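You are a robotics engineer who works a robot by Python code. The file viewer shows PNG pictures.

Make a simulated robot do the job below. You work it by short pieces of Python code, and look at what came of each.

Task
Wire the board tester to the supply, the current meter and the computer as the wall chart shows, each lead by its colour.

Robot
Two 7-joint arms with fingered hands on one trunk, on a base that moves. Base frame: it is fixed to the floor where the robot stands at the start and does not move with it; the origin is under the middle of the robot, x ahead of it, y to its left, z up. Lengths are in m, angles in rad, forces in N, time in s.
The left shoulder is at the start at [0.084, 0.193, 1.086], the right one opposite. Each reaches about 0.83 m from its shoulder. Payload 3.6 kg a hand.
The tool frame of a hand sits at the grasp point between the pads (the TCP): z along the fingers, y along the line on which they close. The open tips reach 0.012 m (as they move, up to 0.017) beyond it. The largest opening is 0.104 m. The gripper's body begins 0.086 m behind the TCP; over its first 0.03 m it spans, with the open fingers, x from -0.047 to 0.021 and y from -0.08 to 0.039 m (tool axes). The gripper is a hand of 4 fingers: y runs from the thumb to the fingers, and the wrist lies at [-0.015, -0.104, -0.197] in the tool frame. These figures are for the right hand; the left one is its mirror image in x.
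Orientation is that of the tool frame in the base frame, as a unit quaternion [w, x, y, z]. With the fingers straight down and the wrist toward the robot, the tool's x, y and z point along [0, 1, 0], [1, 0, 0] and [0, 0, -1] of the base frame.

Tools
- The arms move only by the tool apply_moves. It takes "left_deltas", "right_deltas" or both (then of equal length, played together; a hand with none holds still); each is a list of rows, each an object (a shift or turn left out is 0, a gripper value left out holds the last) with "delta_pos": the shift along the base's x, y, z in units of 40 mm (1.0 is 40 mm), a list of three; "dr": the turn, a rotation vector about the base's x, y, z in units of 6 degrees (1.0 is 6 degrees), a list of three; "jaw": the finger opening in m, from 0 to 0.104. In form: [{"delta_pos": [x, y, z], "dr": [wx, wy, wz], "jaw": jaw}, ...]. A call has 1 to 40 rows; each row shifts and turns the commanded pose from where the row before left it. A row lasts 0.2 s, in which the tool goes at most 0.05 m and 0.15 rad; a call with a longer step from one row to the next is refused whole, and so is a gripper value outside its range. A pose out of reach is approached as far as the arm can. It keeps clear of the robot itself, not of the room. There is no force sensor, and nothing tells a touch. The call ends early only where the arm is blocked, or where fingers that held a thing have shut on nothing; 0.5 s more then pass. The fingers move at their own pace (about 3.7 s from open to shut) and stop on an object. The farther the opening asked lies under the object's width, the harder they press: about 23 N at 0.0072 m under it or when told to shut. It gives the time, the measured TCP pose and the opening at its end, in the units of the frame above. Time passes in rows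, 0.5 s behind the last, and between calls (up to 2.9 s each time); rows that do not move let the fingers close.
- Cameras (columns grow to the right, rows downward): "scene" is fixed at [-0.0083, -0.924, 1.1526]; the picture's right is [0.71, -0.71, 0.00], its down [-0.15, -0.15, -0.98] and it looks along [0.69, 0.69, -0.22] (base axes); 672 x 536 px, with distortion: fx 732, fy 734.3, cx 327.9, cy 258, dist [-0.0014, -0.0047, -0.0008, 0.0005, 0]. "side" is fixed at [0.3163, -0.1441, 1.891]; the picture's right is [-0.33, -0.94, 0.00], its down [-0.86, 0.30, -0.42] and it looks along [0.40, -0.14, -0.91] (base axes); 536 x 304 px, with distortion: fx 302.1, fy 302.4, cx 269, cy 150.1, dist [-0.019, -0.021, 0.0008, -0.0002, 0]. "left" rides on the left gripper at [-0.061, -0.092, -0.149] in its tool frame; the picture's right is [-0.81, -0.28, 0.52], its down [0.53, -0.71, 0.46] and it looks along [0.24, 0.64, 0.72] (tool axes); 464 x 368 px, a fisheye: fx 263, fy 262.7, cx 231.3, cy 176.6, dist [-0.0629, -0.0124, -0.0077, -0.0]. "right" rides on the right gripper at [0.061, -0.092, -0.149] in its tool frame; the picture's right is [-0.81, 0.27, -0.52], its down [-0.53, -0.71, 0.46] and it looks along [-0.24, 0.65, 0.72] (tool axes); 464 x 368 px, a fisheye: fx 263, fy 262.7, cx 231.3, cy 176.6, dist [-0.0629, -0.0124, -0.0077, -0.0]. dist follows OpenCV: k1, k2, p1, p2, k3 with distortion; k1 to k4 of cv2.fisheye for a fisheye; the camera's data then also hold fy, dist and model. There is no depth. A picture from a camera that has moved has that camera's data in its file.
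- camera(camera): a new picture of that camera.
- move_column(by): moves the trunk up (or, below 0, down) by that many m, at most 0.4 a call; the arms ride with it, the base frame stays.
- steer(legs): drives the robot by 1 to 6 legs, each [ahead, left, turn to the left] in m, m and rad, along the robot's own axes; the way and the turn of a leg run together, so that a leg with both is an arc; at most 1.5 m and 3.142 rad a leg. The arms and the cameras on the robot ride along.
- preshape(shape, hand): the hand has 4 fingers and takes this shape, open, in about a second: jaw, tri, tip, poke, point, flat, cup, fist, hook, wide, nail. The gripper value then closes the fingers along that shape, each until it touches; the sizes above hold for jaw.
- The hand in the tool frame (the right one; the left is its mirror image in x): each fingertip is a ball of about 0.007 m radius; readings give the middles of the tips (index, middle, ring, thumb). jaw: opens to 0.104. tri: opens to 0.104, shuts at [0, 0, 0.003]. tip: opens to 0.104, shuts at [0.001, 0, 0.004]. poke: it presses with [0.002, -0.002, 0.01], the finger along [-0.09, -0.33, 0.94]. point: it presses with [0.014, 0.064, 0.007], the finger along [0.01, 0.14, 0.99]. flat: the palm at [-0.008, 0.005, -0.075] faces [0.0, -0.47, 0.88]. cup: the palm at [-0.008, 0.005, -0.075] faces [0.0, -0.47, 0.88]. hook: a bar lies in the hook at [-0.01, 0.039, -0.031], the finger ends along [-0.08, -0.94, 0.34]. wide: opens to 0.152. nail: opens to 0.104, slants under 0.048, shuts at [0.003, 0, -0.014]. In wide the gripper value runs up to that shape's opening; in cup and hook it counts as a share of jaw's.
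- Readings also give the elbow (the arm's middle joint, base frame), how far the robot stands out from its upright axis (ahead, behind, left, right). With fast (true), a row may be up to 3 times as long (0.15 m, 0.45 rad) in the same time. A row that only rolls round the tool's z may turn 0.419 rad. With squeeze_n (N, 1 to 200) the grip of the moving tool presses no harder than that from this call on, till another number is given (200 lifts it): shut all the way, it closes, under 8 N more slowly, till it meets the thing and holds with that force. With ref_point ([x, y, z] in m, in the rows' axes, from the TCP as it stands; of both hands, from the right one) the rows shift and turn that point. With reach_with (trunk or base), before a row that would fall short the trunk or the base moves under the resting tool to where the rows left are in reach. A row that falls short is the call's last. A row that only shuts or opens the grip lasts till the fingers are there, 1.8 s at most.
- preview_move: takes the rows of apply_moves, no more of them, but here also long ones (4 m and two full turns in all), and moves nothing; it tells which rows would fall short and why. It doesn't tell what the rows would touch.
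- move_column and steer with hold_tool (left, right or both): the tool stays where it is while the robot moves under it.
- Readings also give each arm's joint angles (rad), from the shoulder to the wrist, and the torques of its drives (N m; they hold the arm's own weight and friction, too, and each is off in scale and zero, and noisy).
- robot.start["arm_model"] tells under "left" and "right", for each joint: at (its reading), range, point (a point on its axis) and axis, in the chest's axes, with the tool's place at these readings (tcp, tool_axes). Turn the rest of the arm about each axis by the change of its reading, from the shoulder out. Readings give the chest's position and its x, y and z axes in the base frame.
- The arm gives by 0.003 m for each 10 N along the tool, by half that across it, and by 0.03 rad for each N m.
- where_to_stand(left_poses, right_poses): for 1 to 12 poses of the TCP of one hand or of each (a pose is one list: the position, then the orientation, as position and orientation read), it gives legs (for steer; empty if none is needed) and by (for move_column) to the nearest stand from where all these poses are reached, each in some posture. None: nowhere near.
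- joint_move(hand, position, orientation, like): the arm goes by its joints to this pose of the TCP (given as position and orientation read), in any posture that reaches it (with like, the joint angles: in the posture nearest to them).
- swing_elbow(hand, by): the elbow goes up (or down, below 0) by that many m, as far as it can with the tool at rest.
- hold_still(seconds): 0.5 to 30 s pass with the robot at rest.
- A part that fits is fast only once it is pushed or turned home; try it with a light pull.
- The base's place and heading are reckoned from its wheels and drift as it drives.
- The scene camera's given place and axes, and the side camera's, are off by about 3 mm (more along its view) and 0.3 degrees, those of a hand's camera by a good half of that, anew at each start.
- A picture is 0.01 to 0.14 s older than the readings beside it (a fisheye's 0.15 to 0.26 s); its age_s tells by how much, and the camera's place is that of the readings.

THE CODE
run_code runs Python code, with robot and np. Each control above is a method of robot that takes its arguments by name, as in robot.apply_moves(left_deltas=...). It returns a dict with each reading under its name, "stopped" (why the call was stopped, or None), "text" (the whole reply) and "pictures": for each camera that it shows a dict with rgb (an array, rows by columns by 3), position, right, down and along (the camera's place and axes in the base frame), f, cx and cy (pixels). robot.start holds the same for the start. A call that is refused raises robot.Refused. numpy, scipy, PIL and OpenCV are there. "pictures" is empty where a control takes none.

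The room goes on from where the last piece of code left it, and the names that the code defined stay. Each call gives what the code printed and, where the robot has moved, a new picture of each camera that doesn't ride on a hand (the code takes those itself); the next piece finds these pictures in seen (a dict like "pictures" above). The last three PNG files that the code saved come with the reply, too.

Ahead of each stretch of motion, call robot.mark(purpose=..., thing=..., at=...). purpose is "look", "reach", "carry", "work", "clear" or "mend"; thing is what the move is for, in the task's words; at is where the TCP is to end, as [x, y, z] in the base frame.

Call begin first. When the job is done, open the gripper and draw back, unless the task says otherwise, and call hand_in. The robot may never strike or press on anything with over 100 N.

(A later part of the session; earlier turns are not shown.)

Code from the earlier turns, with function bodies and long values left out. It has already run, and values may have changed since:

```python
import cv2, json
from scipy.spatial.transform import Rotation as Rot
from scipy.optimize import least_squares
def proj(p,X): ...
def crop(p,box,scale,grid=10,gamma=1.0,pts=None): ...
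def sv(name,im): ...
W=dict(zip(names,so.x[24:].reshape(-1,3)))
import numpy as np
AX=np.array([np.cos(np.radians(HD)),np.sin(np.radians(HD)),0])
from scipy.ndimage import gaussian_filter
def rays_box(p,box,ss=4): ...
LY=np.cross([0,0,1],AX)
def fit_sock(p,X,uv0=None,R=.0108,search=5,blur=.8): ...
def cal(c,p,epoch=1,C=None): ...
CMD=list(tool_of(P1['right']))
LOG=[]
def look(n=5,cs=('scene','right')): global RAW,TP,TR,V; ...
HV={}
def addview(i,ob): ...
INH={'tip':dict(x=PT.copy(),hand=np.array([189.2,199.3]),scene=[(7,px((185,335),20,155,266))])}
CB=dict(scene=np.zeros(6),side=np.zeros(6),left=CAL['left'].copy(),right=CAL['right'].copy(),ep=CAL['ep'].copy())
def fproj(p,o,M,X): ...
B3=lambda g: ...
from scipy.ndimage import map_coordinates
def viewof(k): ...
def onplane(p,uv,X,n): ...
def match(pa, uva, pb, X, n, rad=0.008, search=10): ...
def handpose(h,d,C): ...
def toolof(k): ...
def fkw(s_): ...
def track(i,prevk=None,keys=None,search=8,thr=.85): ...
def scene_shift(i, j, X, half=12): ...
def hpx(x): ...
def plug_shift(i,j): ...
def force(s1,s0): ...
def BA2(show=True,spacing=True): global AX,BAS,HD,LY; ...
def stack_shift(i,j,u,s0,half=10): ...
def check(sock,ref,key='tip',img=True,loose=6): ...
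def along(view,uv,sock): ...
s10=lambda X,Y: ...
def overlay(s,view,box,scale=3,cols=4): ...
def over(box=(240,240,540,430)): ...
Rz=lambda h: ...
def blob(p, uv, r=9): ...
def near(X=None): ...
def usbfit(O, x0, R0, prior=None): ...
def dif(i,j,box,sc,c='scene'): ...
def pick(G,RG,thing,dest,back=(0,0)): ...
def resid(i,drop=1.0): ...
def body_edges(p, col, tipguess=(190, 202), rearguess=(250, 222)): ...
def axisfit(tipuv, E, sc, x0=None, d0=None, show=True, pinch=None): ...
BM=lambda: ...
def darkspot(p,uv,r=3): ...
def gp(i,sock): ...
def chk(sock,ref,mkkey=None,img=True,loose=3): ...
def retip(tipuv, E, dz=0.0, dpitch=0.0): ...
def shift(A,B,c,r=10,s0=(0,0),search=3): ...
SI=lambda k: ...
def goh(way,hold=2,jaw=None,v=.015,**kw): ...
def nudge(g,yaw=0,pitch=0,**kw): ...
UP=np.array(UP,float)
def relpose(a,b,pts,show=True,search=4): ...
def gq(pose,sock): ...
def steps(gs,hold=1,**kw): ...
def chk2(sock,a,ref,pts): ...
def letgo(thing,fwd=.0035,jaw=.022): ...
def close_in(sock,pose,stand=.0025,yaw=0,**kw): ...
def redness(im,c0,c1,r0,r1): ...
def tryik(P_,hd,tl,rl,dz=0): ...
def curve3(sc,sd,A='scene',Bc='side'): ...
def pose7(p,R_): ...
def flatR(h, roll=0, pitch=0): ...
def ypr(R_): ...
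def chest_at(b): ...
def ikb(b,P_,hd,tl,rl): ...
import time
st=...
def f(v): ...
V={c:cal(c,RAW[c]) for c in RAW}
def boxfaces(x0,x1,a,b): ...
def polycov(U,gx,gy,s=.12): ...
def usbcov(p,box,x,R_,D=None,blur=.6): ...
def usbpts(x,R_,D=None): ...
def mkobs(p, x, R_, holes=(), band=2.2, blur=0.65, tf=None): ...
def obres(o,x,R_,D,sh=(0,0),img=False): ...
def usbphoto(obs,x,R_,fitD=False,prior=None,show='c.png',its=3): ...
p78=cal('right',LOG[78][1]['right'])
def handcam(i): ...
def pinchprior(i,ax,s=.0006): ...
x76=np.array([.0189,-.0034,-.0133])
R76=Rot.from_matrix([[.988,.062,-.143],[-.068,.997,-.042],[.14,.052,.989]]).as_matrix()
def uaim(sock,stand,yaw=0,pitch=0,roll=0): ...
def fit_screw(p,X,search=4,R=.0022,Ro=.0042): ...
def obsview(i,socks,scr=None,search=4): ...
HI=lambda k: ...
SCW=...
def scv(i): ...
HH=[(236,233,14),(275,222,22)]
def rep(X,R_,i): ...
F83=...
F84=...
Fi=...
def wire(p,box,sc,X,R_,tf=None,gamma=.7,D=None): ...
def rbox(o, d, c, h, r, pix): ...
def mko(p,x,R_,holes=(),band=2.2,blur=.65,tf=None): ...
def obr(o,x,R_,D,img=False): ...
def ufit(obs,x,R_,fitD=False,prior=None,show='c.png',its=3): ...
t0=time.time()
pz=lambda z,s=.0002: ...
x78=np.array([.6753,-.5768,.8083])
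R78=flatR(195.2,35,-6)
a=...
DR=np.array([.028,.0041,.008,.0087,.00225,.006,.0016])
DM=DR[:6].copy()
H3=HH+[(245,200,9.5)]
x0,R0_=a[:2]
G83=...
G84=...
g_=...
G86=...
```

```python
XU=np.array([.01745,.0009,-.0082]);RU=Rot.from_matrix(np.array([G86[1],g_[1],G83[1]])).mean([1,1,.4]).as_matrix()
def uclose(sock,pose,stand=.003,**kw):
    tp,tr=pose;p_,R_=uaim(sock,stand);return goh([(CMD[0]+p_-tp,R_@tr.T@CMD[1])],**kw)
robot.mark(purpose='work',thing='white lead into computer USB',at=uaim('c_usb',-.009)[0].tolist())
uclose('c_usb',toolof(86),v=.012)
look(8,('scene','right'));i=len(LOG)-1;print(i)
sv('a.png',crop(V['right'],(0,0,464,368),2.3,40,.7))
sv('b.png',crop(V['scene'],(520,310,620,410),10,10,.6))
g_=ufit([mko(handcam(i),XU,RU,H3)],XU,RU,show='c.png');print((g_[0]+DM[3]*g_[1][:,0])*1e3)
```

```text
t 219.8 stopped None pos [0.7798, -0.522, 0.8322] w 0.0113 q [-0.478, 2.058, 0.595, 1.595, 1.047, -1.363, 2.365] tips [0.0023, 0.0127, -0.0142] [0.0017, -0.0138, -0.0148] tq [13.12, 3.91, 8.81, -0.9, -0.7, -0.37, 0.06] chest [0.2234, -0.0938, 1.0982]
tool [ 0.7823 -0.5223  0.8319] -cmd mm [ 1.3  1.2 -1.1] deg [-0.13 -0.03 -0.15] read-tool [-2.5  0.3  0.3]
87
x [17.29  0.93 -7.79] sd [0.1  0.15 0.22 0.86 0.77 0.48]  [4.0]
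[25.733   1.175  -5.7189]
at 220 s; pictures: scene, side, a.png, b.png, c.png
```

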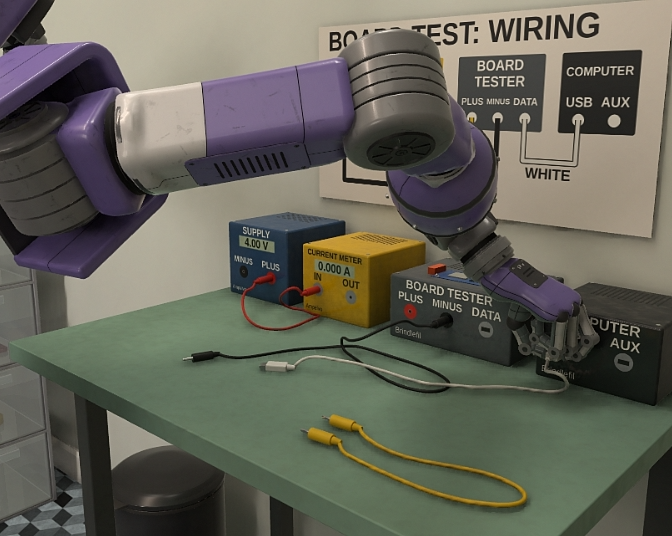

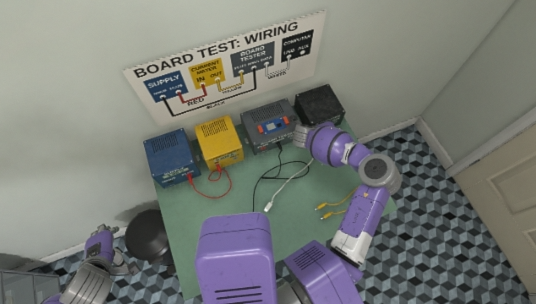

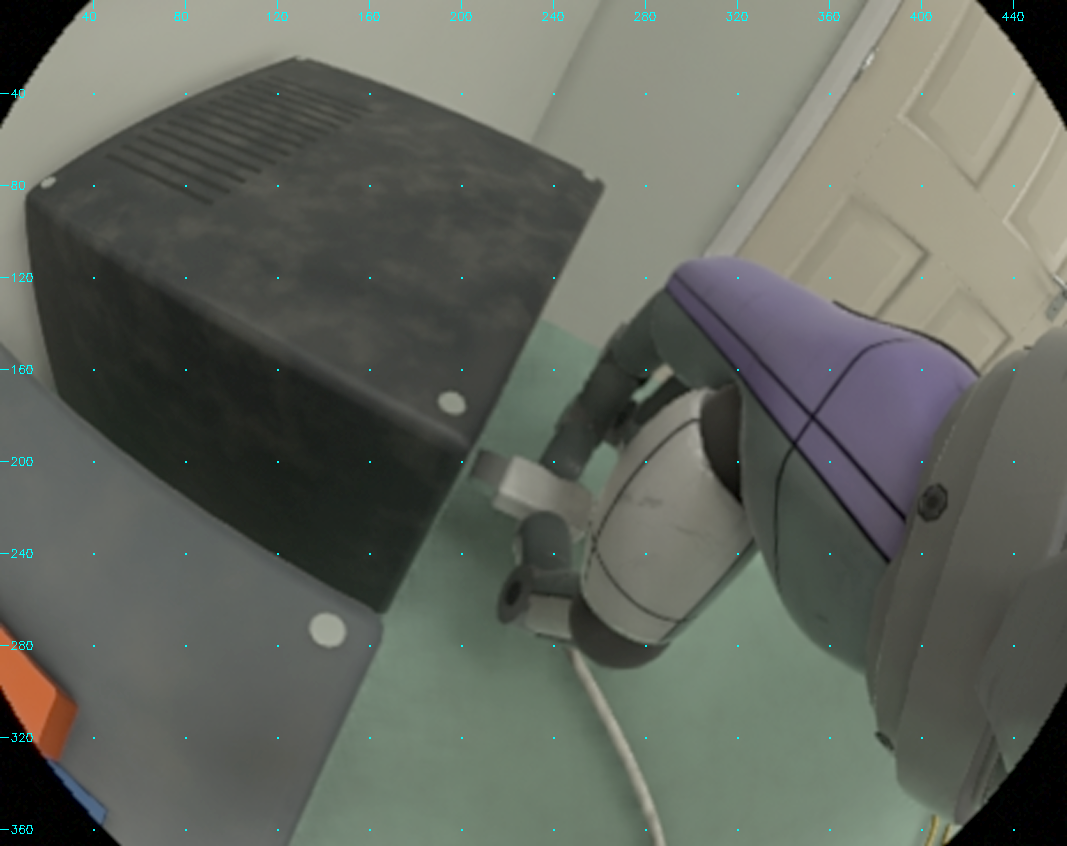

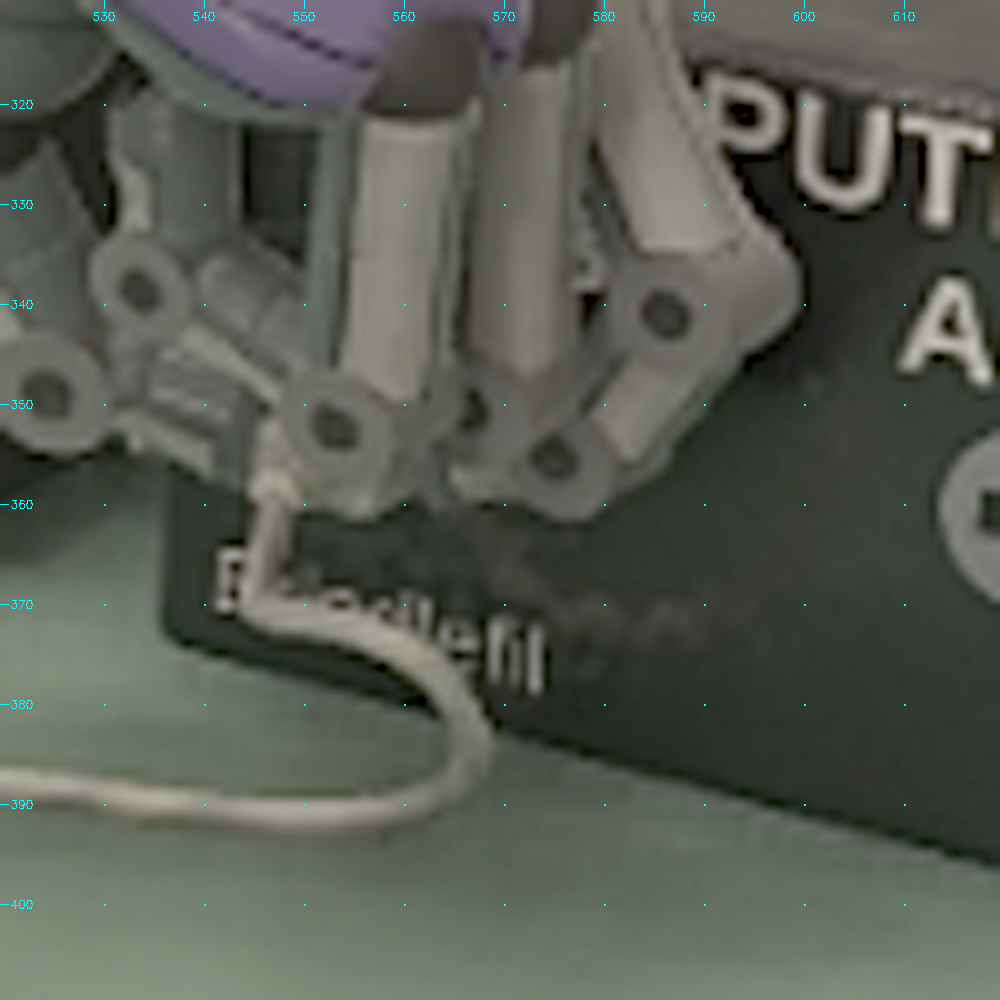

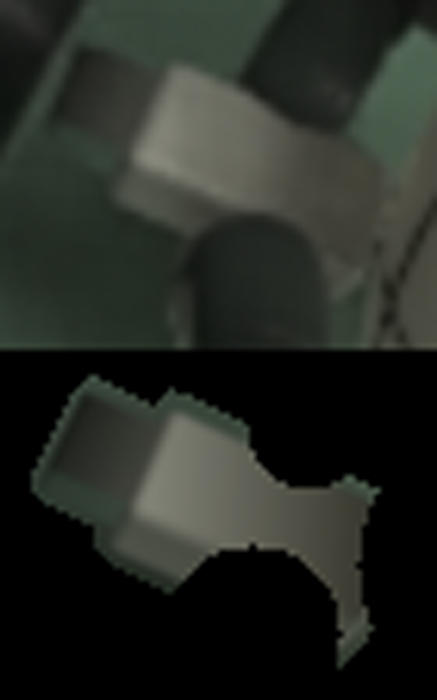

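```python
def screwc(i,u):
    g=LOG[i][1]['scene']['rgb'].astype(float).mean(2);u=np.array(u,float)
    for it in range(12):
        gx,gy=np.meshgrid(np.arange(int(u[0])-6,int(u[0])+8),np.arange(int(u[1])-6,int(u[1])+8));d=np.hypot(gx-u[0],gy-u[1]);I=g[gy,gx];w=np.clip(np.median(I[(d>3.3)&(d<4.6)])-I,0,None)*np.clip(4-d,0,1);u=np.array([(w*gx).sum(),(w*gy).sum()])/w.sum()
    return u
o=obsview(87,[],['scr_t_fr','scr_c_fl'])
for k in('scr_c_bl','scr_c_fr'):
    uv,c=match(viewof(86),HV[86]['ob'][k][0],V['right'],W[k],UP,.005,4);print(k,uv,c);o[k]=(uv,.25)
addview(87,o);SCW[87]={k:screwc(87,u) for k,u in dict(th=(524.3,349),rd=(533.5,338.3),rp=(553.3,352.4),ip=(586.2,340.8)).items()}
for k in SCW[87]: INH['u'+k]['scene'].append((87,SCW[87][k]))
BA2(False);print(resid(86),resid(87));ps=viewof('scene')
for k in('th','rd','rp','ip'): print(k,[np.round(proj(ps,toolof(i)[0]+toolof(i)[1]@INH['u'+k]['x'])-SCW[i][k],2).tolist() for i in(84,85,86,87)])
def urep(X,R_,i,sock):
    tp,tr=toolof(i) if not isinstance(i,tuple) else i;T=X+DM[3]*R_[:,0];g=BM()@(W[sock]-tp-tr@T);print('  tip in tool',np.round(T*1e3,2),'pinch',np.round((X-.015*R_[:,0])*1e3,2),'ypr',ypr(tr@R_),'sock-tip',np.round(g*1e3,2));return g
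urep(XU,RU,87,'c_usb');urep(*g_[:2],87,'c_usb')
g2=ufit([mko(handcam(87),XU,RU,H3)],XU,RU,prior=pz(-.01135),show=None);urep(*g2[:2],87,'c_usb')
print('slot in scene',fit_sock(scv(84),W['c_usb'])[0]-proj(ps,W['c_usb']),fit_sock(scv(84),W['c_aux'])[0]-proj(ps,W['c_aux']),fit_sock(scv(84),W['t_data'])[0]-proj(ps,W['t_data']))
print([shift(HI(86),HI(87),c,r) for c,r in[((222,203),7),((219,213),6),((236,228),8)]])
sv('a.png',np.hstack([wire(scv(87),(540,340,575,370),17,*g2[:2],toolof(87)),wire(scv(84),(540,340,575,370),17,*g2[:2],(toolof(87)[0]+.003*AX,toolof(87)[1]))]))
```

```text
87 {'scr_t_fr': [-1.2, -0.7], 'scr_c_fl': [-1.2, -1.2]}
scr_c_bl [20.4199 78.7423] 0.964667022228241
scr_c_fr [255.9041  76.3082] 0.9914652109146118
{'t_data': [0.1, -0.1], 'scr_t_fr': [-0.2, 0.0], 'scr_c_fl': [0.1, 0.1], 'scr_c_bl': [-0.0, 0.0], 'scr_c_fr': [0.2, -0.3], 'c_usb': [0.2, 0.0]} {'scr_t_fr': [-0.0, -0.2], 'scr_c_fl': [0.0, 0.5], 'scr_c_bl': [0.1, 0.0], 'scr_c_fr': [-0.1, 0.2]}
th [[-0.07, 0.11], [0.1, -0.32], [0.07, -0.14], [-0.16, 0.34]]
rd [[-0.02, -0.05], [0.19, -0.22], [-0.03, -0.04], [-0.16, 0.36]]
rp [[-0.03, -0.02], [0.19, -0.2], [-0.0, -0.09], [-0.18, 0.36]]
ip [[-0.06, -0.05], [0.17, -0.34], [-0.02, -0.08], [-0.14, 0.48]]
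  tip in tool [25.96  1.23 -6.44] pinch [  2.77   0.33 -11.24] ypr [ 2.7 -0.5 -0.1] sock-tip [ 2.71 -0.45  0.88]
  tip in tool [25.73  1.17 -5.72] pinch [  2.73   0.52 -11.37] ypr [ 3.1 -2.6 -1.2] sock-tip [ 2.79 -0.42  1.63]
x [17.24  1.01 -7.53] sd [0.1  0.13 0.2  0.83 0.67 0.49]  [4.0]
  tip in tool [25.65  1.32 -5.34] pinch [  2.73   0.49 -11.3 ] ypr [ 2.5 -3.3 -1.4] sock-tip [ 2.79 -0.23  2.  ]
slot in scene [0.06   0.1373] [0.1739 0.231 ] [-0.1461 -0.0167]
[(array([-0.022 ,  0.0096]), np.float64(0.9843115261964344)), (array([0.0439, 0.5699]), np.float64(0.983713560263463)), (array([ 0.0327, -0.0484]), np.float64(0.9776677438788878))]
at 220 s; pictures: a.png
```

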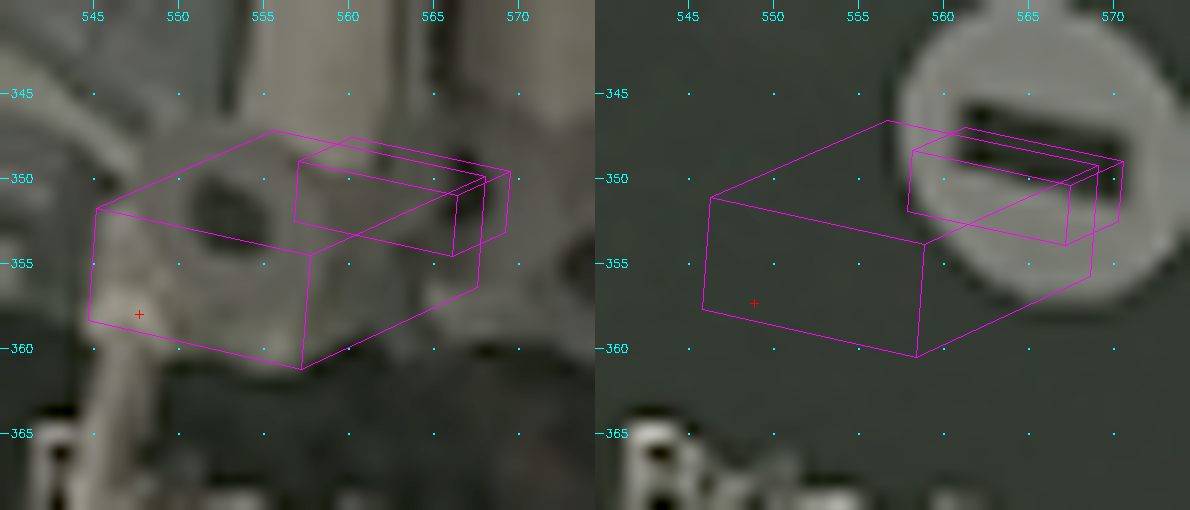

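```python
XU=np.array([.01745,.00085,-.00835]);RU=Rot.from_matrix(np.array([RU,G83[1]])).mean([1,.2]).as_matrix()
def quickpose(i,ref,keys,scr=None,inh='u'):
    # pose of hand view i from matched top features (and the knuckle screws in the scene picture), the map held fixed
    p=cal('right',LOG[i][1]['right']);ob={}
    for k in keys:
        uv,c=match(viewof(ref),HV[ref]['ob'][k][0],p,W[k],UP,.0042,5)
        if c>.8: ob[k]=(uv,.2)
    addview(i,ob);h=HV[i];handpose(h,h['d'],CB);ps=viewof('scene');S={}
    if scr:
        tp,tr=toolof(i);S={k:screwc(i,proj(ps,tp+tr@INH[inh+k]['x'])) for k in scr};SCW[i]=S
    def f(d):
        o,M,pt,Rt=handpose(h,d,CB);r=[(fproj(h['pic'],o,M,W[k][None])[0]-uv)/s for k,(uv,s) in ob.items()]+[d[:3]/.0005,d[3:]/.002,(pt-h['tcp'][0])/.0008,cv2.Rodrigues(Rt@h['tcp'][1].T)[0].ravel()/.0025]
        return np.concatenate(r+[(proj(ps,pt+Rt@INH[inh+k]['x'])-u)/.3 for k,u in S.items()])
    r=least_squares(f,np.zeros(6),x_scale=.001);h['d']=r.x;print(list(ob),np.round(r.fun,1));return toolof(i)
KC=['scr_t_fr','scr_c_fl','scr_c_bl','scr_c_fr']
urep(XU,RU,87,'c_usb')
steps([[.0012,-.00055,.0005],[.0016,0,0],[.0026,0,0]],hold=1)
def uchk(sock,ref,keys,scr=('rd','rp'),inh='u'):
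    look(6);i=len(LOG)-1;print(i);quickpose(i,ref,keys,scr,inh);g=urep(XU,RU,i,sock);force(st,LOG[ref][0])
    c=proj(handcam(ref),XU+np.array([[-.002,.004,.005],[-.002,0,-.008]])@RU.T)
    print('in-hand shift',[(np.round(s[0],2).tolist(),round(s[1],2)) for s in[shift(HI(ref),HI(i),tuple(np.round(c_).astype(int)),r) for c_,r in[(c[0],7),(c[1],6),((236,228),8)]]])
    u=np.round(proj(viewof('scene'),W[sock])).astype(int)
    sv('a.png',np.hstack([crop(HI(k),(185,170,265,250),7.5,10,.6) for k in(ref,i)]));sv('b.png',np.hstack([crop(SI(k),(u[0]-50,u[1]-35,u[0]+30,u[1]+45),7.5,10,.6) for k in(ref,i)]));return g
g=uchk('c_usb',87,KC)
```

```text
tip in tool [25.98  1.18 -6.65] pinch [  2.75   0.27 -11.28] ypr [ 2.7 -0.   0.2] sock-tip [ 2.74 -0.51  0.67]
t 220.8 stopped None pos [0.7862, -0.5232, 0.834] w 0.0116 q [-0.49, 2.072, 0.6, 1.567, 1.058, -1.351, 2.354] tips [0.0028, 0.012, -0.0128] [0.0017, -0.0138, -0.0148] tq [12.92, 4.93, 9.89, -2.19, -1.1, 0.16, 0.1] chest [0.223, -0.0938, 1.0982]
tool [ 0.7878 -0.5241  0.832 ] -cmd mm [ 1.4 -0.4 -1.4] deg [-0.17 -0.08 -0.09] read-tool [-1.6  0.9  2. ]
88
['scr_t_fr', 'scr_c_fl', 'scr_c_bl', 'scr_c_fr'] [-0.4 -0.9  0.4  2.2  0.8  0.2  0.1  1.  -2.   0.3 -0.  -0.1  1.  -1.2 -1.2 -0.7 -2.4  0.1  1.4 -1.  -1.3  2.2 -1.6  2.4]
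  tip in tool [25.98  1.18 -6.65] pinch [  2.75   0.27 -11.28] ypr [2.7 0.  0.1] sock-tip [-0.93  1.31  0.71]
push force est [ 3.7 -0.5 -1.1]
in-hand shift [([0.94, -0.49], np.float64(1.0)), ([1.1, -0.27], np.float64(0.99)), ([-0.18, -0.33], np.float64(0.99))]
at 221 s; pictures: scene, side, a.png, b.png
```

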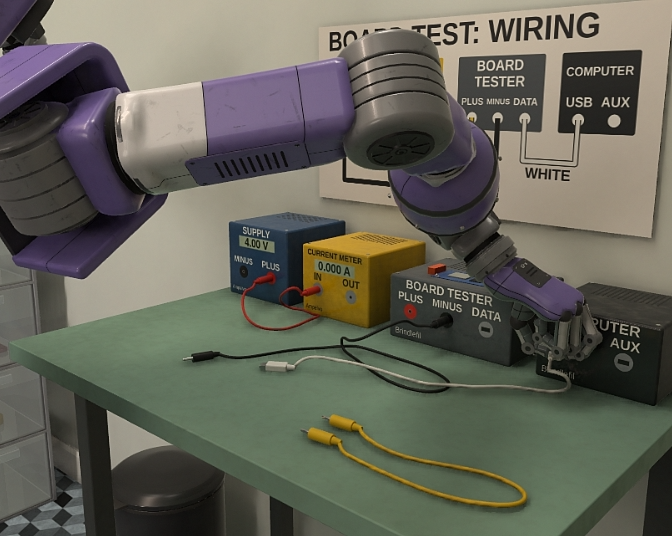

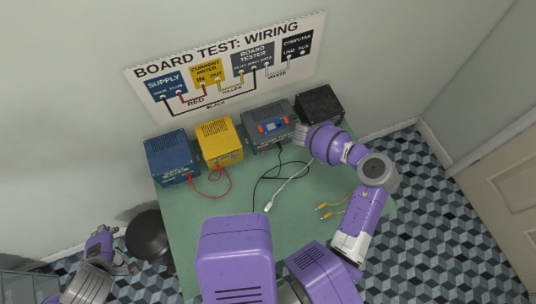

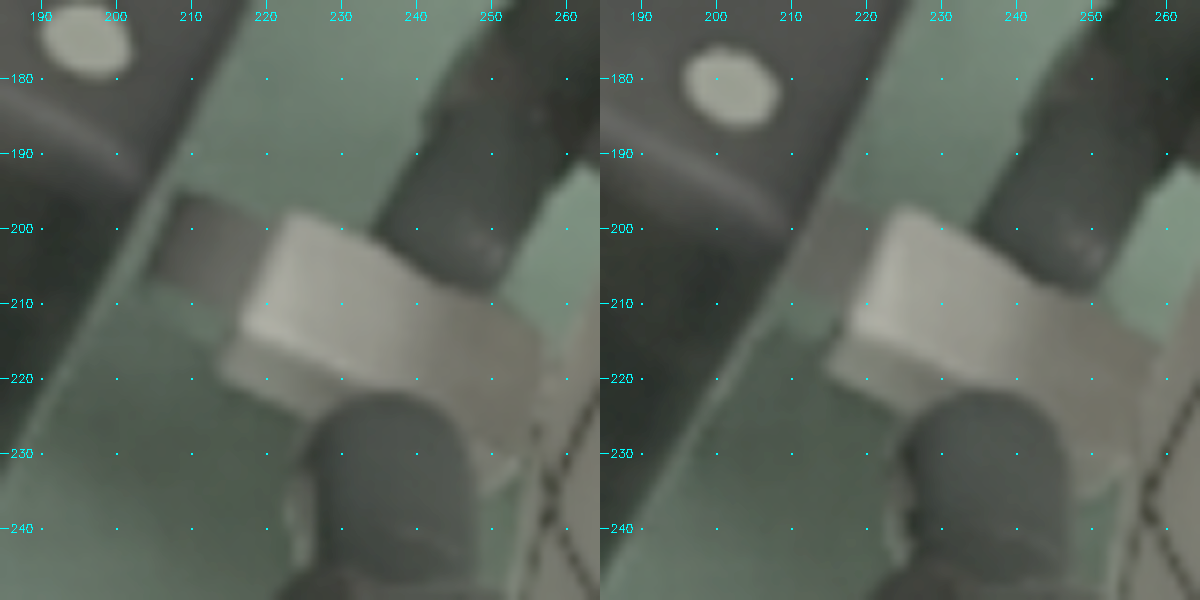

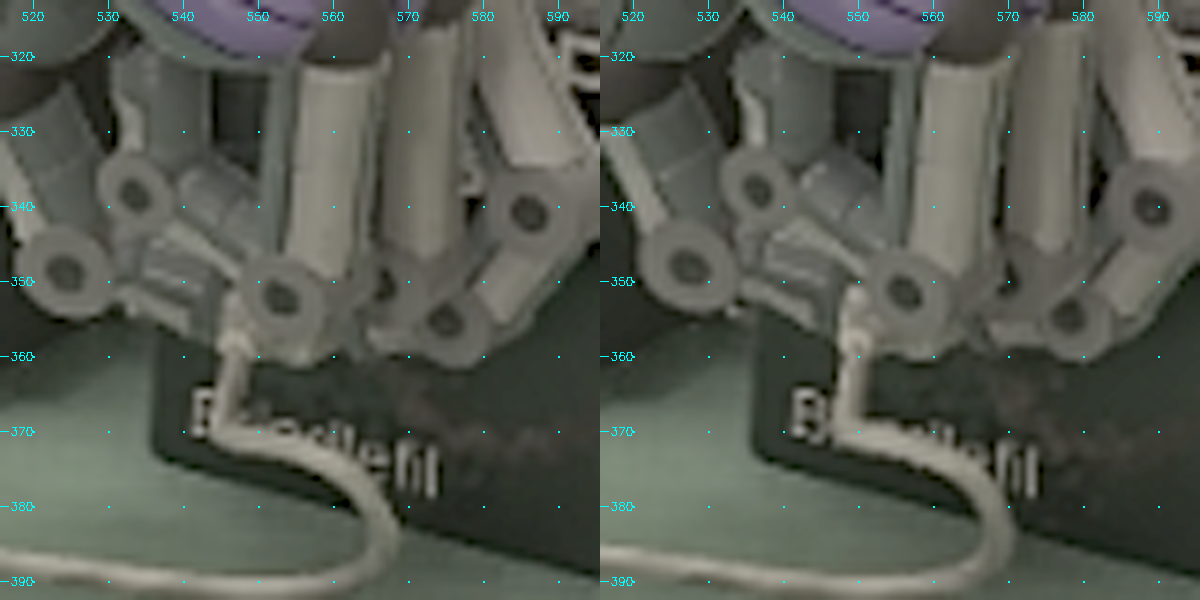

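```python
look(12);i=len(LOG)-1;print(i)
def warpfit(A,B,pts,show=True):
    # similarity between two hand pictures over given pixels, shading taken out
    from scipy.ndimage import spline_filter
    hp=lambda I:(lambda g:gaussian_filter(g,.6)-gaussian_filter(g,2.2))(np.log(I.astype(float).mean(2)+5))
    a=hp(A)[pts[:,1],pts[:,0]];b=spline_filter(hp(B));c=pts.mean(0)
    def f(v):
        Q=(pts-c)@np.array([[1,v[2]],[-v[2],1]])+c+v[:2];return map_coordinates(b,[Q[:,1],Q[:,0]],prefilter=False)*v[3]-a
    r=least_squares(f,[0,0,0,1.],x_scale=[1,1,.05,1],loss='soft_l1',f_scale=.02);print('centre',np.round(c),'shift',np.round(r.x[:2],2),'rot deg',round(np.degrees(r.x[2]),1));return r.x
gx,gy=np.meshgrid(np.arange(205,262),np.arange(190,245));P_=np.c_[gx.ravel(),gy.ravel()]
poly=np.array([(222,194),(233,198),(243,211),(252,210),(256,213),(253,236),(248,236),(246,220),(228,218),(222,225),(211,220)],np.float32)
ins=np.array([cv2.pointPolygonTest(poly,(float(a),float(b)),False)>0 for a,b in P_]);warpfit(HI(87),HI(i),P_[ins]);warpfit(HI(86),HI(87),P_[ins]);warpfit(HI(83),HI(87),P_[ins])
for j in(87,i):
    g_=ufit([mko(handcam(j),XU,RU,H3+[(190,193,24)])],XU,RU,prior=pz(-.0113),show=None);urep(*g_[:2],87 if j==87 else 88,'c_usb')
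pts=[((196,174.5),.8955),((142,273),.8955),((20.4,78.7),.8955),((256,76.3),.8955),((91,87),.8955),((48,68),.8955),((157,47),.8955),((122,34),.8955),((124,70),.8955),((31,308),.908),((43,352),.898)]
Pq=relpose(87,i,pts,search=6);urep(XU,RU,Pq,'c_usb')
print([np.round(screwc(i,SCW[88][k])-SCW[87][k],2) for k in('rd','rp')])
sv('a.png',np.hstack([crop(HI(k),(195,185,245,235),12,10,.55) for k in(87,i)]))
```

```text
tool [ 0.7878 -0.5241  0.832 ] -cmd mm [ 1.4 -0.4 -1.4] deg [-0.17 -0.08 -0.09] read-tool [-1.6  0.9  2. ]
89
centre [233. 213.] shift [ 0.78 -0.09] rot deg 1.1
centre [233. 213.] shift [-0.1   0.03] rot deg -0.5
centre [233. 213.] shift [1.04 0.94] rot deg -3.6
x [16.74  1.36 -7.02] sd [0.18 0.16 0.25 0.89 0.89 0.56]  [4.0]
  tip in tool [25.08  1.8  -4.61] pinch [  2.34   0.61 -11.18] ypr [ 1.5 -4.8 -1.2] sock-tip [3.19 0.35 2.76]
x [17.01  1.33 -8.24] sd [0.13 0.13 0.2  0.87 0.75 0.53]  [4.2]
  tip in tool [25.51  1.77 -6.44] pinch [  2.35   0.57 -11.33] ypr [ 1.9 -0.6  0.7] sock-tip [-0.54  1.94  0.93]
10 pts, median res 0.07
  tip in tool [25.98  1.18 -6.65] pinch [  2.75   0.27 -11.28] ypr [ 2.7 -0.   0.1] sock-tip [-0.89  1.39  0.74]
[array([ 3.08, -0.68]), array([ 3.17, -0.76])]
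at 221 s; pictures: a.png
```

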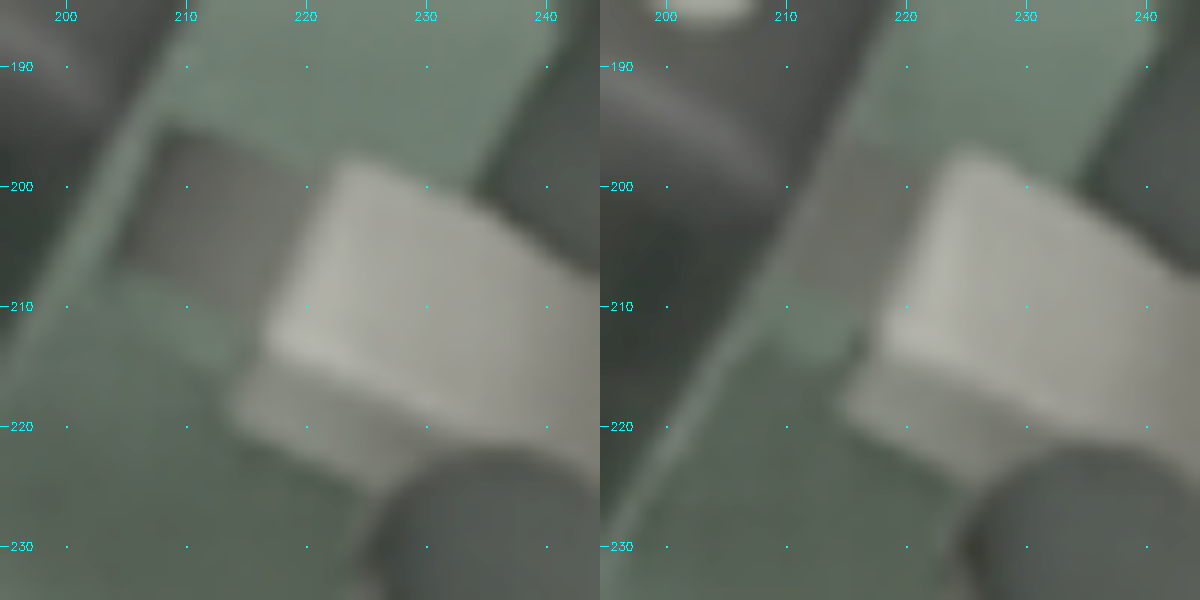

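```python
for j,jj in((87,87),(88,89)):
    pv=viewof(j);g=HI(jj).astype(float).mean(2);print('camera past face mm',(pv['position']-W['c_usb'])@AX*1e3)
    for v_ in(100,150,175,190,225,245):
        P=W['c_usb']+np.outer(np.linspace(-.11,.04,100),LY)+[0,0,.048] if v_<200 else W['c_usb']+.038*LY+np.outer(np.linspace(.045,-.04,100),UP)
        U=proj(pv,P);u0=np.interp(v_,U[:,1],U[:,0]);us=np.arange(u0-5,u0+5,.1);pr=map_coordinates(g,[us*0+v_,us],order=3);k=np.argmax(np.gradient(pr));print(v_,round(u0,1),'edge - pred',round(us[k]-u0,2))
sv('a.png',np.hstack([wire(handcam(87),(195,185,245,235),12,XU,RU,gamma=.55),wire(handcam(89),(195,185,245,235),12,*g_[:2],gamma=.55)]))
```

```text
camera past face mm 2.2231053022299907
100 254.1 edge - pred -0.7
150 228.8 edge - pred -1.2
175 216.3 edge - pred -0.8
190 209.0 edge - pred -0.7
225 190.5 edge - pred -2.0
245 179.9 edge - pred -1.4
camera past face mm 5.879324048536706
100 259.4 edge - pred -1.0
150 236.4 edge - pred -1.5
175 224.9 edge - pred -1.4
190 218.1 edge - pred -1.5
225 199.2 edge - pred -2.0
245 187.5 edge - pred -1.3
at 221 s; pictures: a.png
```

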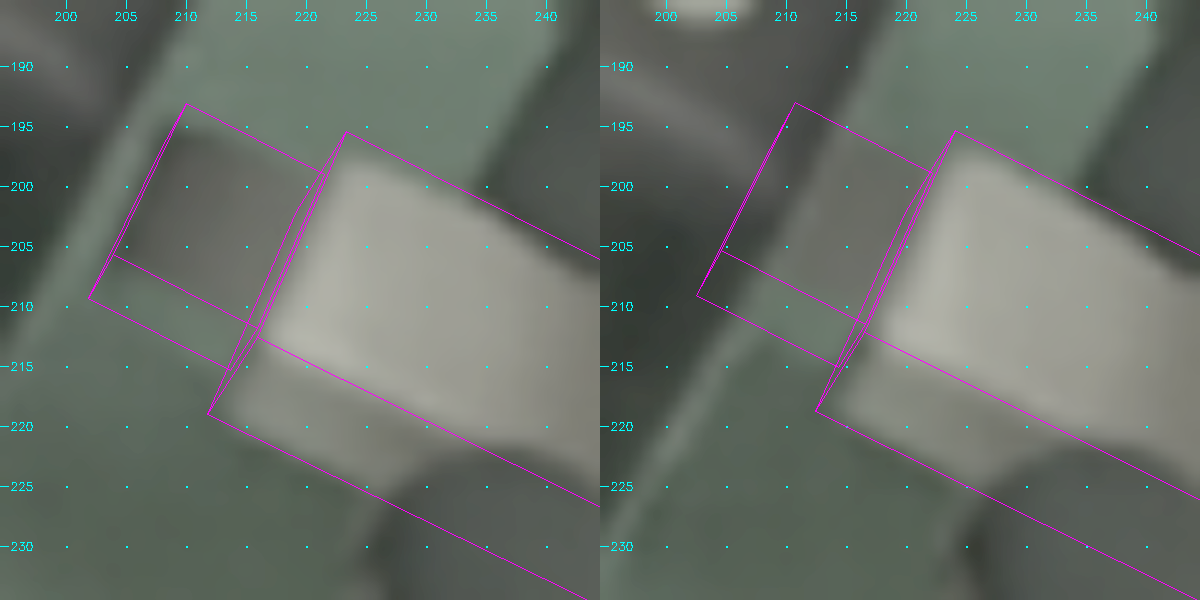

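```python
robot.mark(purpose='mend',thing='white lead into computer USB',at=(CMD[0]-.0035*AX).tolist())
steps([[-.0025,0,0],[-.001,.0008,.0009]],hold=2)
g=uchk('c_usb',87,KC);i=len(LOG)-1
warpfit(HI(87),HI(i),P_[ins]);Pq=relpose(87,i,pts,search=6);urep(XU,RU,Pq,'c_usb');print([np.round(SCW[i][k]-SCW[87][k],2) for k in('rd','rp')])
g_=ufit([mko(handcam(i),XU,RU,H3+[(186,191,23)])],XU,RU,prior=pz(-.0113),show=None);urep(*g_[:2],Pq,'c_usb')
sv('c.png',wire(handcam(i),(195,185,260,240),14,*g_[:2],gamma=.55))
```

```text
t 221.7 stopped None pos [0.7832, -0.5227, 0.8336] w 0.0116 q [-0.482, 2.065, 0.599, 1.583, 1.054, -1.36, 2.361] tips [0.0028, 0.012, -0.0128] [0.0031, -0.0138, -0.0155] tq [12.59, 4.65, 8.85, -1.45, -0.55, -0.36, 0.05] chest [0.2235, -0.0939, 1.0982]
tool [ 0.7849 -0.5219  0.8333] -cmd mm [ 2.   1.2 -1.1] deg [-0.26 -0.08 -0.17] read-tool [-1.7 -0.8  0.3]
90
['scr_t_fr', 'scr_c_fl', 'scr_c_bl', 'scr_c_fr'] [-0.3 -0.9  0.6  1.5  0.5 -0.  -0.8  0.6 -0.6 -0.5 -0.   0.7  0.6 -0.5  1.1  0.7 -0.6  0.1  1.1 -1.  -0.2  1.6 -0.2  1.7]
  tip in tool [25.98  1.18 -6.65] pinch [  2.75   0.27 -11.28] ypr [2.7 0.1 0.1] sock-tip [ 0.17 -0.37 -0.36]
push force est [-0.2  0.3 -0.3]
in-hand shift [([-0.14, -1.03], np.float64(0.99)), ([-0.86, -1.29], np.float64(0.99)), ([-1.34, -0.77], np.float64(0.98))]
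centre [233. 213.] shift [-0.68 -0.71] rot deg 2.3
11 pts, median res 0.09
  tip in tool [25.98  1.18 -6.65] pinch [  2.75   0.27 -11.28] ypr [2.8 0.1 0.1] sock-tip [ 0.15 -0.34 -0.42]
[array([ 1.04, -1.39]), array([ 1.01, -1.48])]
x [17.46  1.48 -7.79] sd [0.08 0.13 0.17 0.87 0.69 0.57]  [4.3]
  tip in tool [25.91  1.88 -5.78] pinch [  2.89   0.79 -11.27] ypr [ 2.1 -2.   0. ] sock-tip [0.01 0.45 0.37]
at 222 s; pictures: scene, side, a.png, b.png, c.png
```

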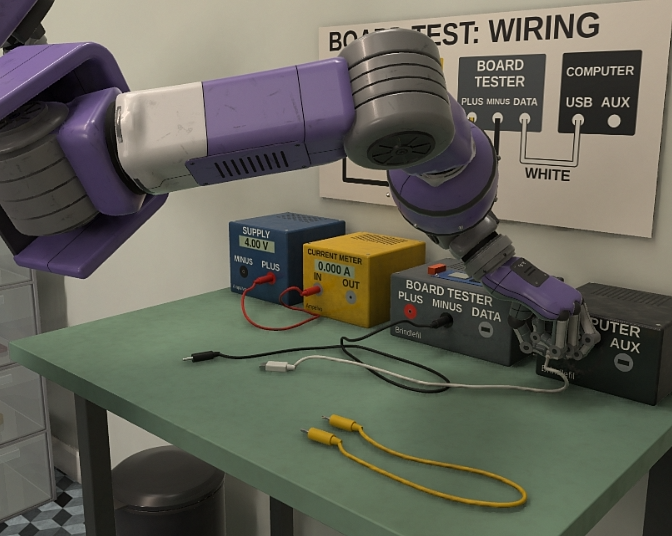

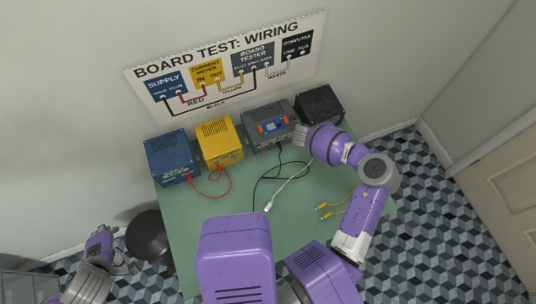

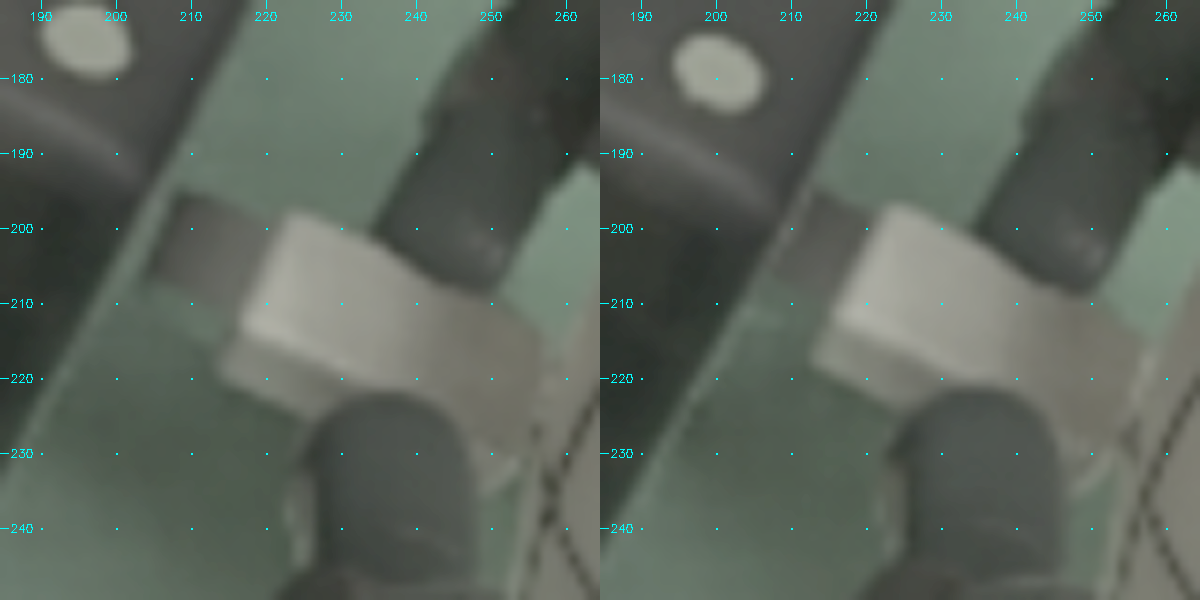

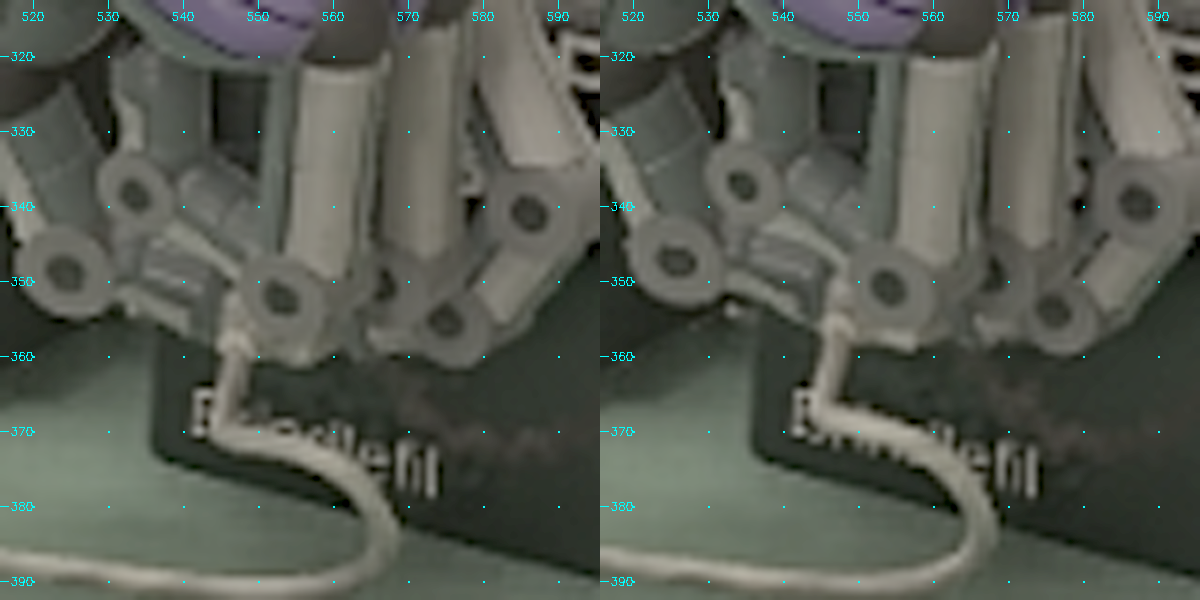

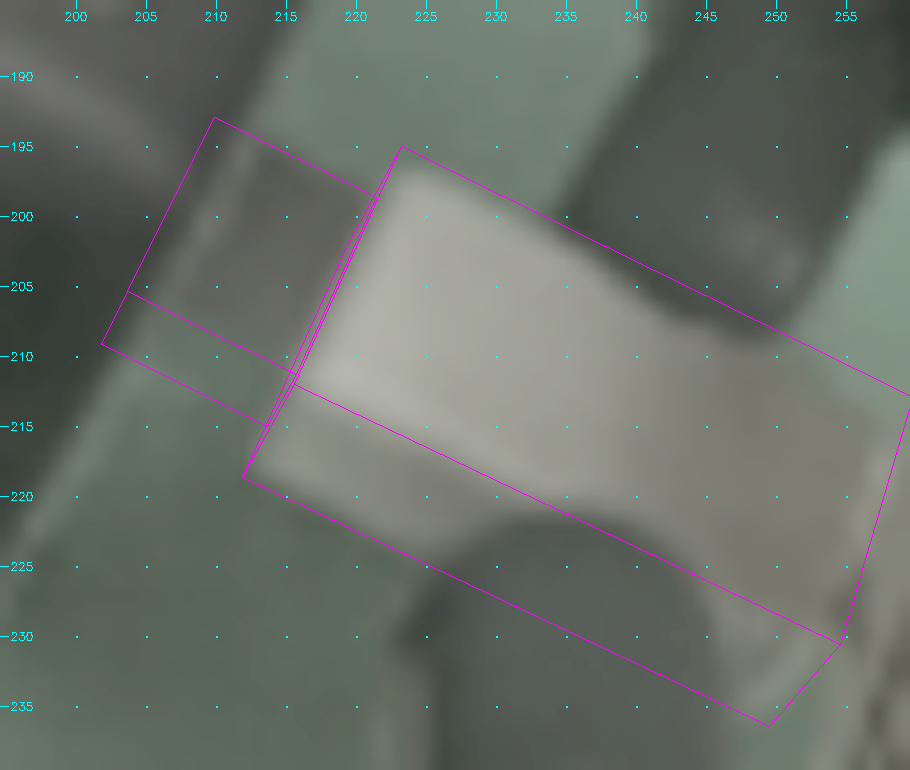

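```python
robot.mark(purpose='work',thing='white lead into computer USB',at=(CMD[0]+.011*AX).tolist())
steps([[.0016,.0005,0],[.002,.0005,0],[.002,.0005,0]],hold=2)
def ufull(sock,ref,keys,pts,hole):
    g=uchk(sock,ref,keys);i=len(LOG)-1
    warpfit(HI(ref),HI(i),P_[ins]);Pq=relpose(ref,i,pts,search=6);urep(XU,RU,Pq,sock);print([np.round(SCW[i][k]-SCW[ref][k],2) for k in('rd','rp')]);return Pq
Pq=ufull('c_usb',87,KC,pts,None)
```

```text
t 222.8 stopped None pos [0.7876, -0.5216, 0.8337] w 0.0116 q [-0.492, 2.079, 0.602, 1.564, 1.063, -1.354, 2.356] tips [0.0032, 0.013, -0.0145] [0.0023, -0.0142, -0.014] tq [14.17, 5.13, 10.74, -1.26, -1.22, 0.65, 0.2] chest [0.2227, -0.0935, 1.0973]
tool [ 0.7883 -0.5227  0.834 ] -cmd mm [-0.1 -1.4 -0.4] deg [-0.15 -0.11 -0.23] read-tool [-0.7  1.1 -0.3]
91
['scr_t_fr', 'scr_c_fl', 'scr_c_bl', 'scr_c_fr'] [-0.2 -1.2  0.3  1.8  0.1  0.3  0.   0.6 -0.4  1.  -0.6  0.3  1.  -0.7 -0.2  0.  -0.4  0.4  1.2 -0.7 -0.3  1.9 -0.4  1.9]
  tip in tool [25.98  1.18 -6.65] pinch [  2.75   0.27 -11.28] ypr [2.6 0.  0.2] sock-tip [-3.18 -0.76 -0.61]
push force est [ 5.2  1.2 -0.5]
in-hand shift [([1.63, -0.17], np.float64(0.99)), ([1.28, -0.3], np.float64(0.99)), ([-0.13, -0.41], np.float64(0.99))]
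centre [233. 213.] shift [1.17 0.25] rot deg 2.2
10 pts, median res 0.06
  tip in tool [25.98  1.18 -6.65] pinch [  2.75   0.27 -11.28] ypr [2.7 0.1 0.1] sock-tip [-3.24 -0.57 -0.6 ]
[array([ 2.08, -2.49]), array([ 2.01, -2.58])]
at 223 s; pictures: scene, side, a.png, b.png
```

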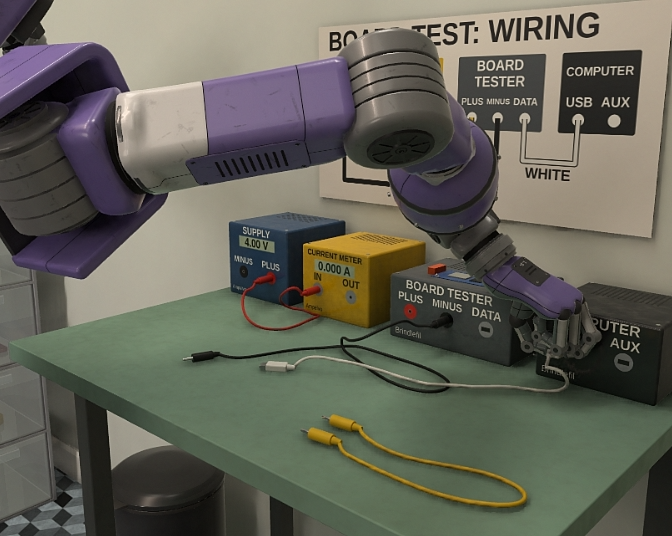

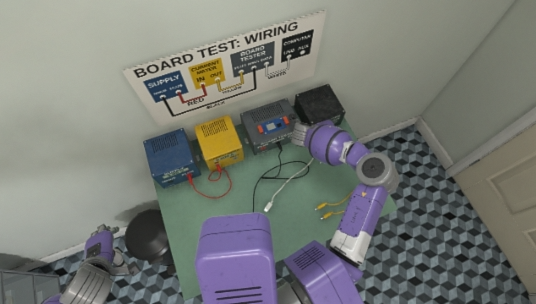

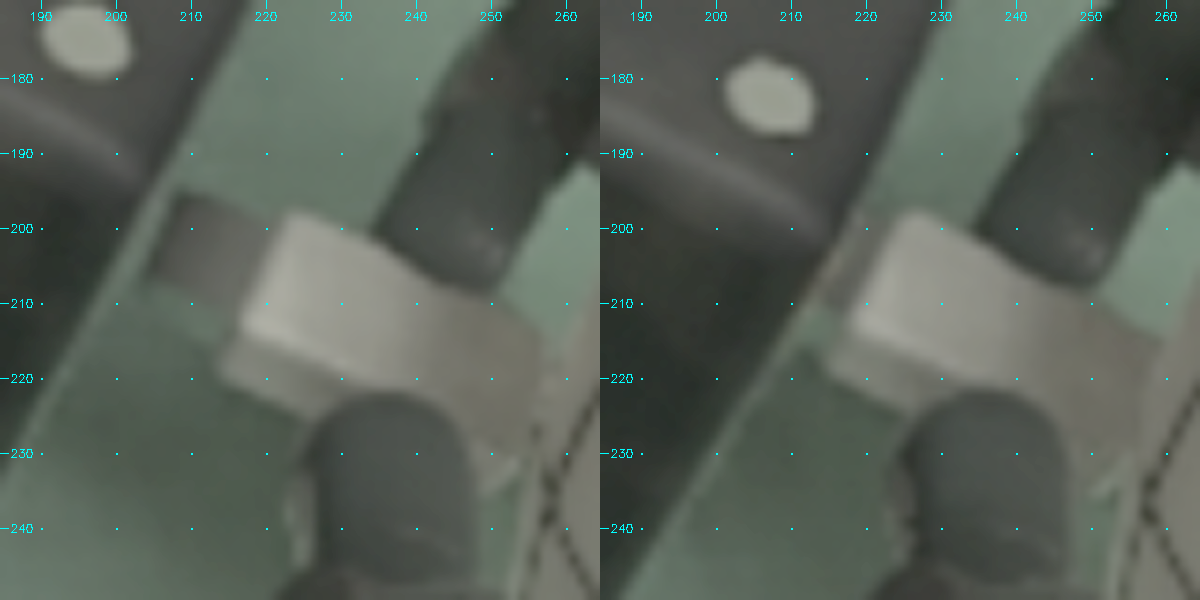

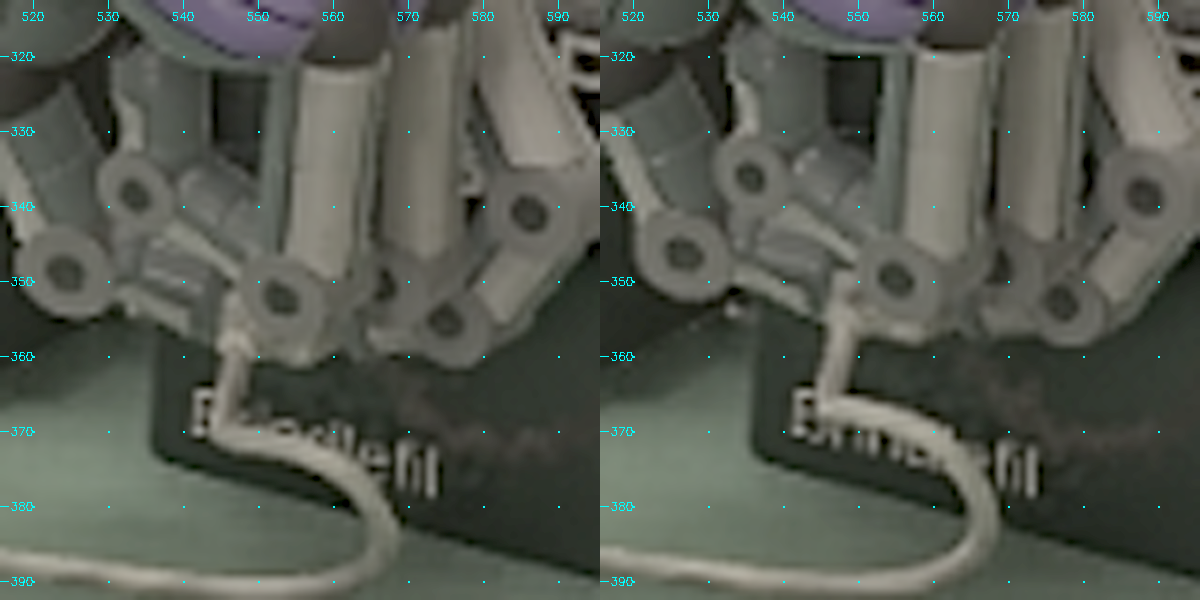

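```python
steps([[.0005,0,-.0009],[.002,0,0],[.0025,.0003,0],[.0025,.0004,0],[.0025,.0005,0]],hold=2,squeeze_n=18)
Pq=ufull('c_usb',87,KC,pts,None)
```

```text
t 224.3 stopped None pos [0.794, -0.5203, 0.8318] w 0.0109 q [-0.517, 2.105, 0.611, 1.524, 1.08, -1.339, 2.351] tips [0.0035, 0.0122, -0.0127] [0.0001, -0.0124, -0.0163] tq [15.26, 7.17, 13.49, -1.99, -1.81, 2.12, 0.28] chest [0.2229, -0.0945, 1.0981]
tool [ 0.7955 -0.5213  0.8327] -cmd mm [-2.9 -1.7 -0.8] deg [-0.27 -0.17 -0.47] read-tool [-1.5  1.  -0.9]
92
['scr_t_fr', 'scr_c_fl', 'scr_c_bl', 'scr_c_fr'] [ 0.  -1.2  0.2  1.6  0.7  0.6 -0.5  0.5 -1.1 -0.4 -1.2  0.5  1.6 -0.  -0.2 -1.6 -0.4  0.5  1.3 -1.  -0.1  2.1 -0.6  2.3]
  tip in tool [25.98  1.18 -6.65] pinch [  2.75   0.27 -11.28] ypr [2.4 0.  0.1] sock-tip [-9.61 -0.41  1.31]
push force est [12.2  3.3 -1.5]
in-hand shift [([10.34, 2.98], np.float64(0.96)), ([9.28, 2.14], np.float64(0.85)), ([3.28, -1.14], np.float64(0.98))]
centre [233. 213.] shift [ 3.3  -0.45] rot deg 0.4
10 pts, median res 0.09
  tip in tool [25.98  1.18 -6.65] pinch [  2.75   0.27 -11.28] ypr [ 2.5  0.1 -0. ] sock-tip [-9.61 -0.12  1.43]
[array([ 4.57, -2.3 ]), array([ 4.53, -2.53])]
at 224 s; pictures: scene, side, a.png, b.png
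```

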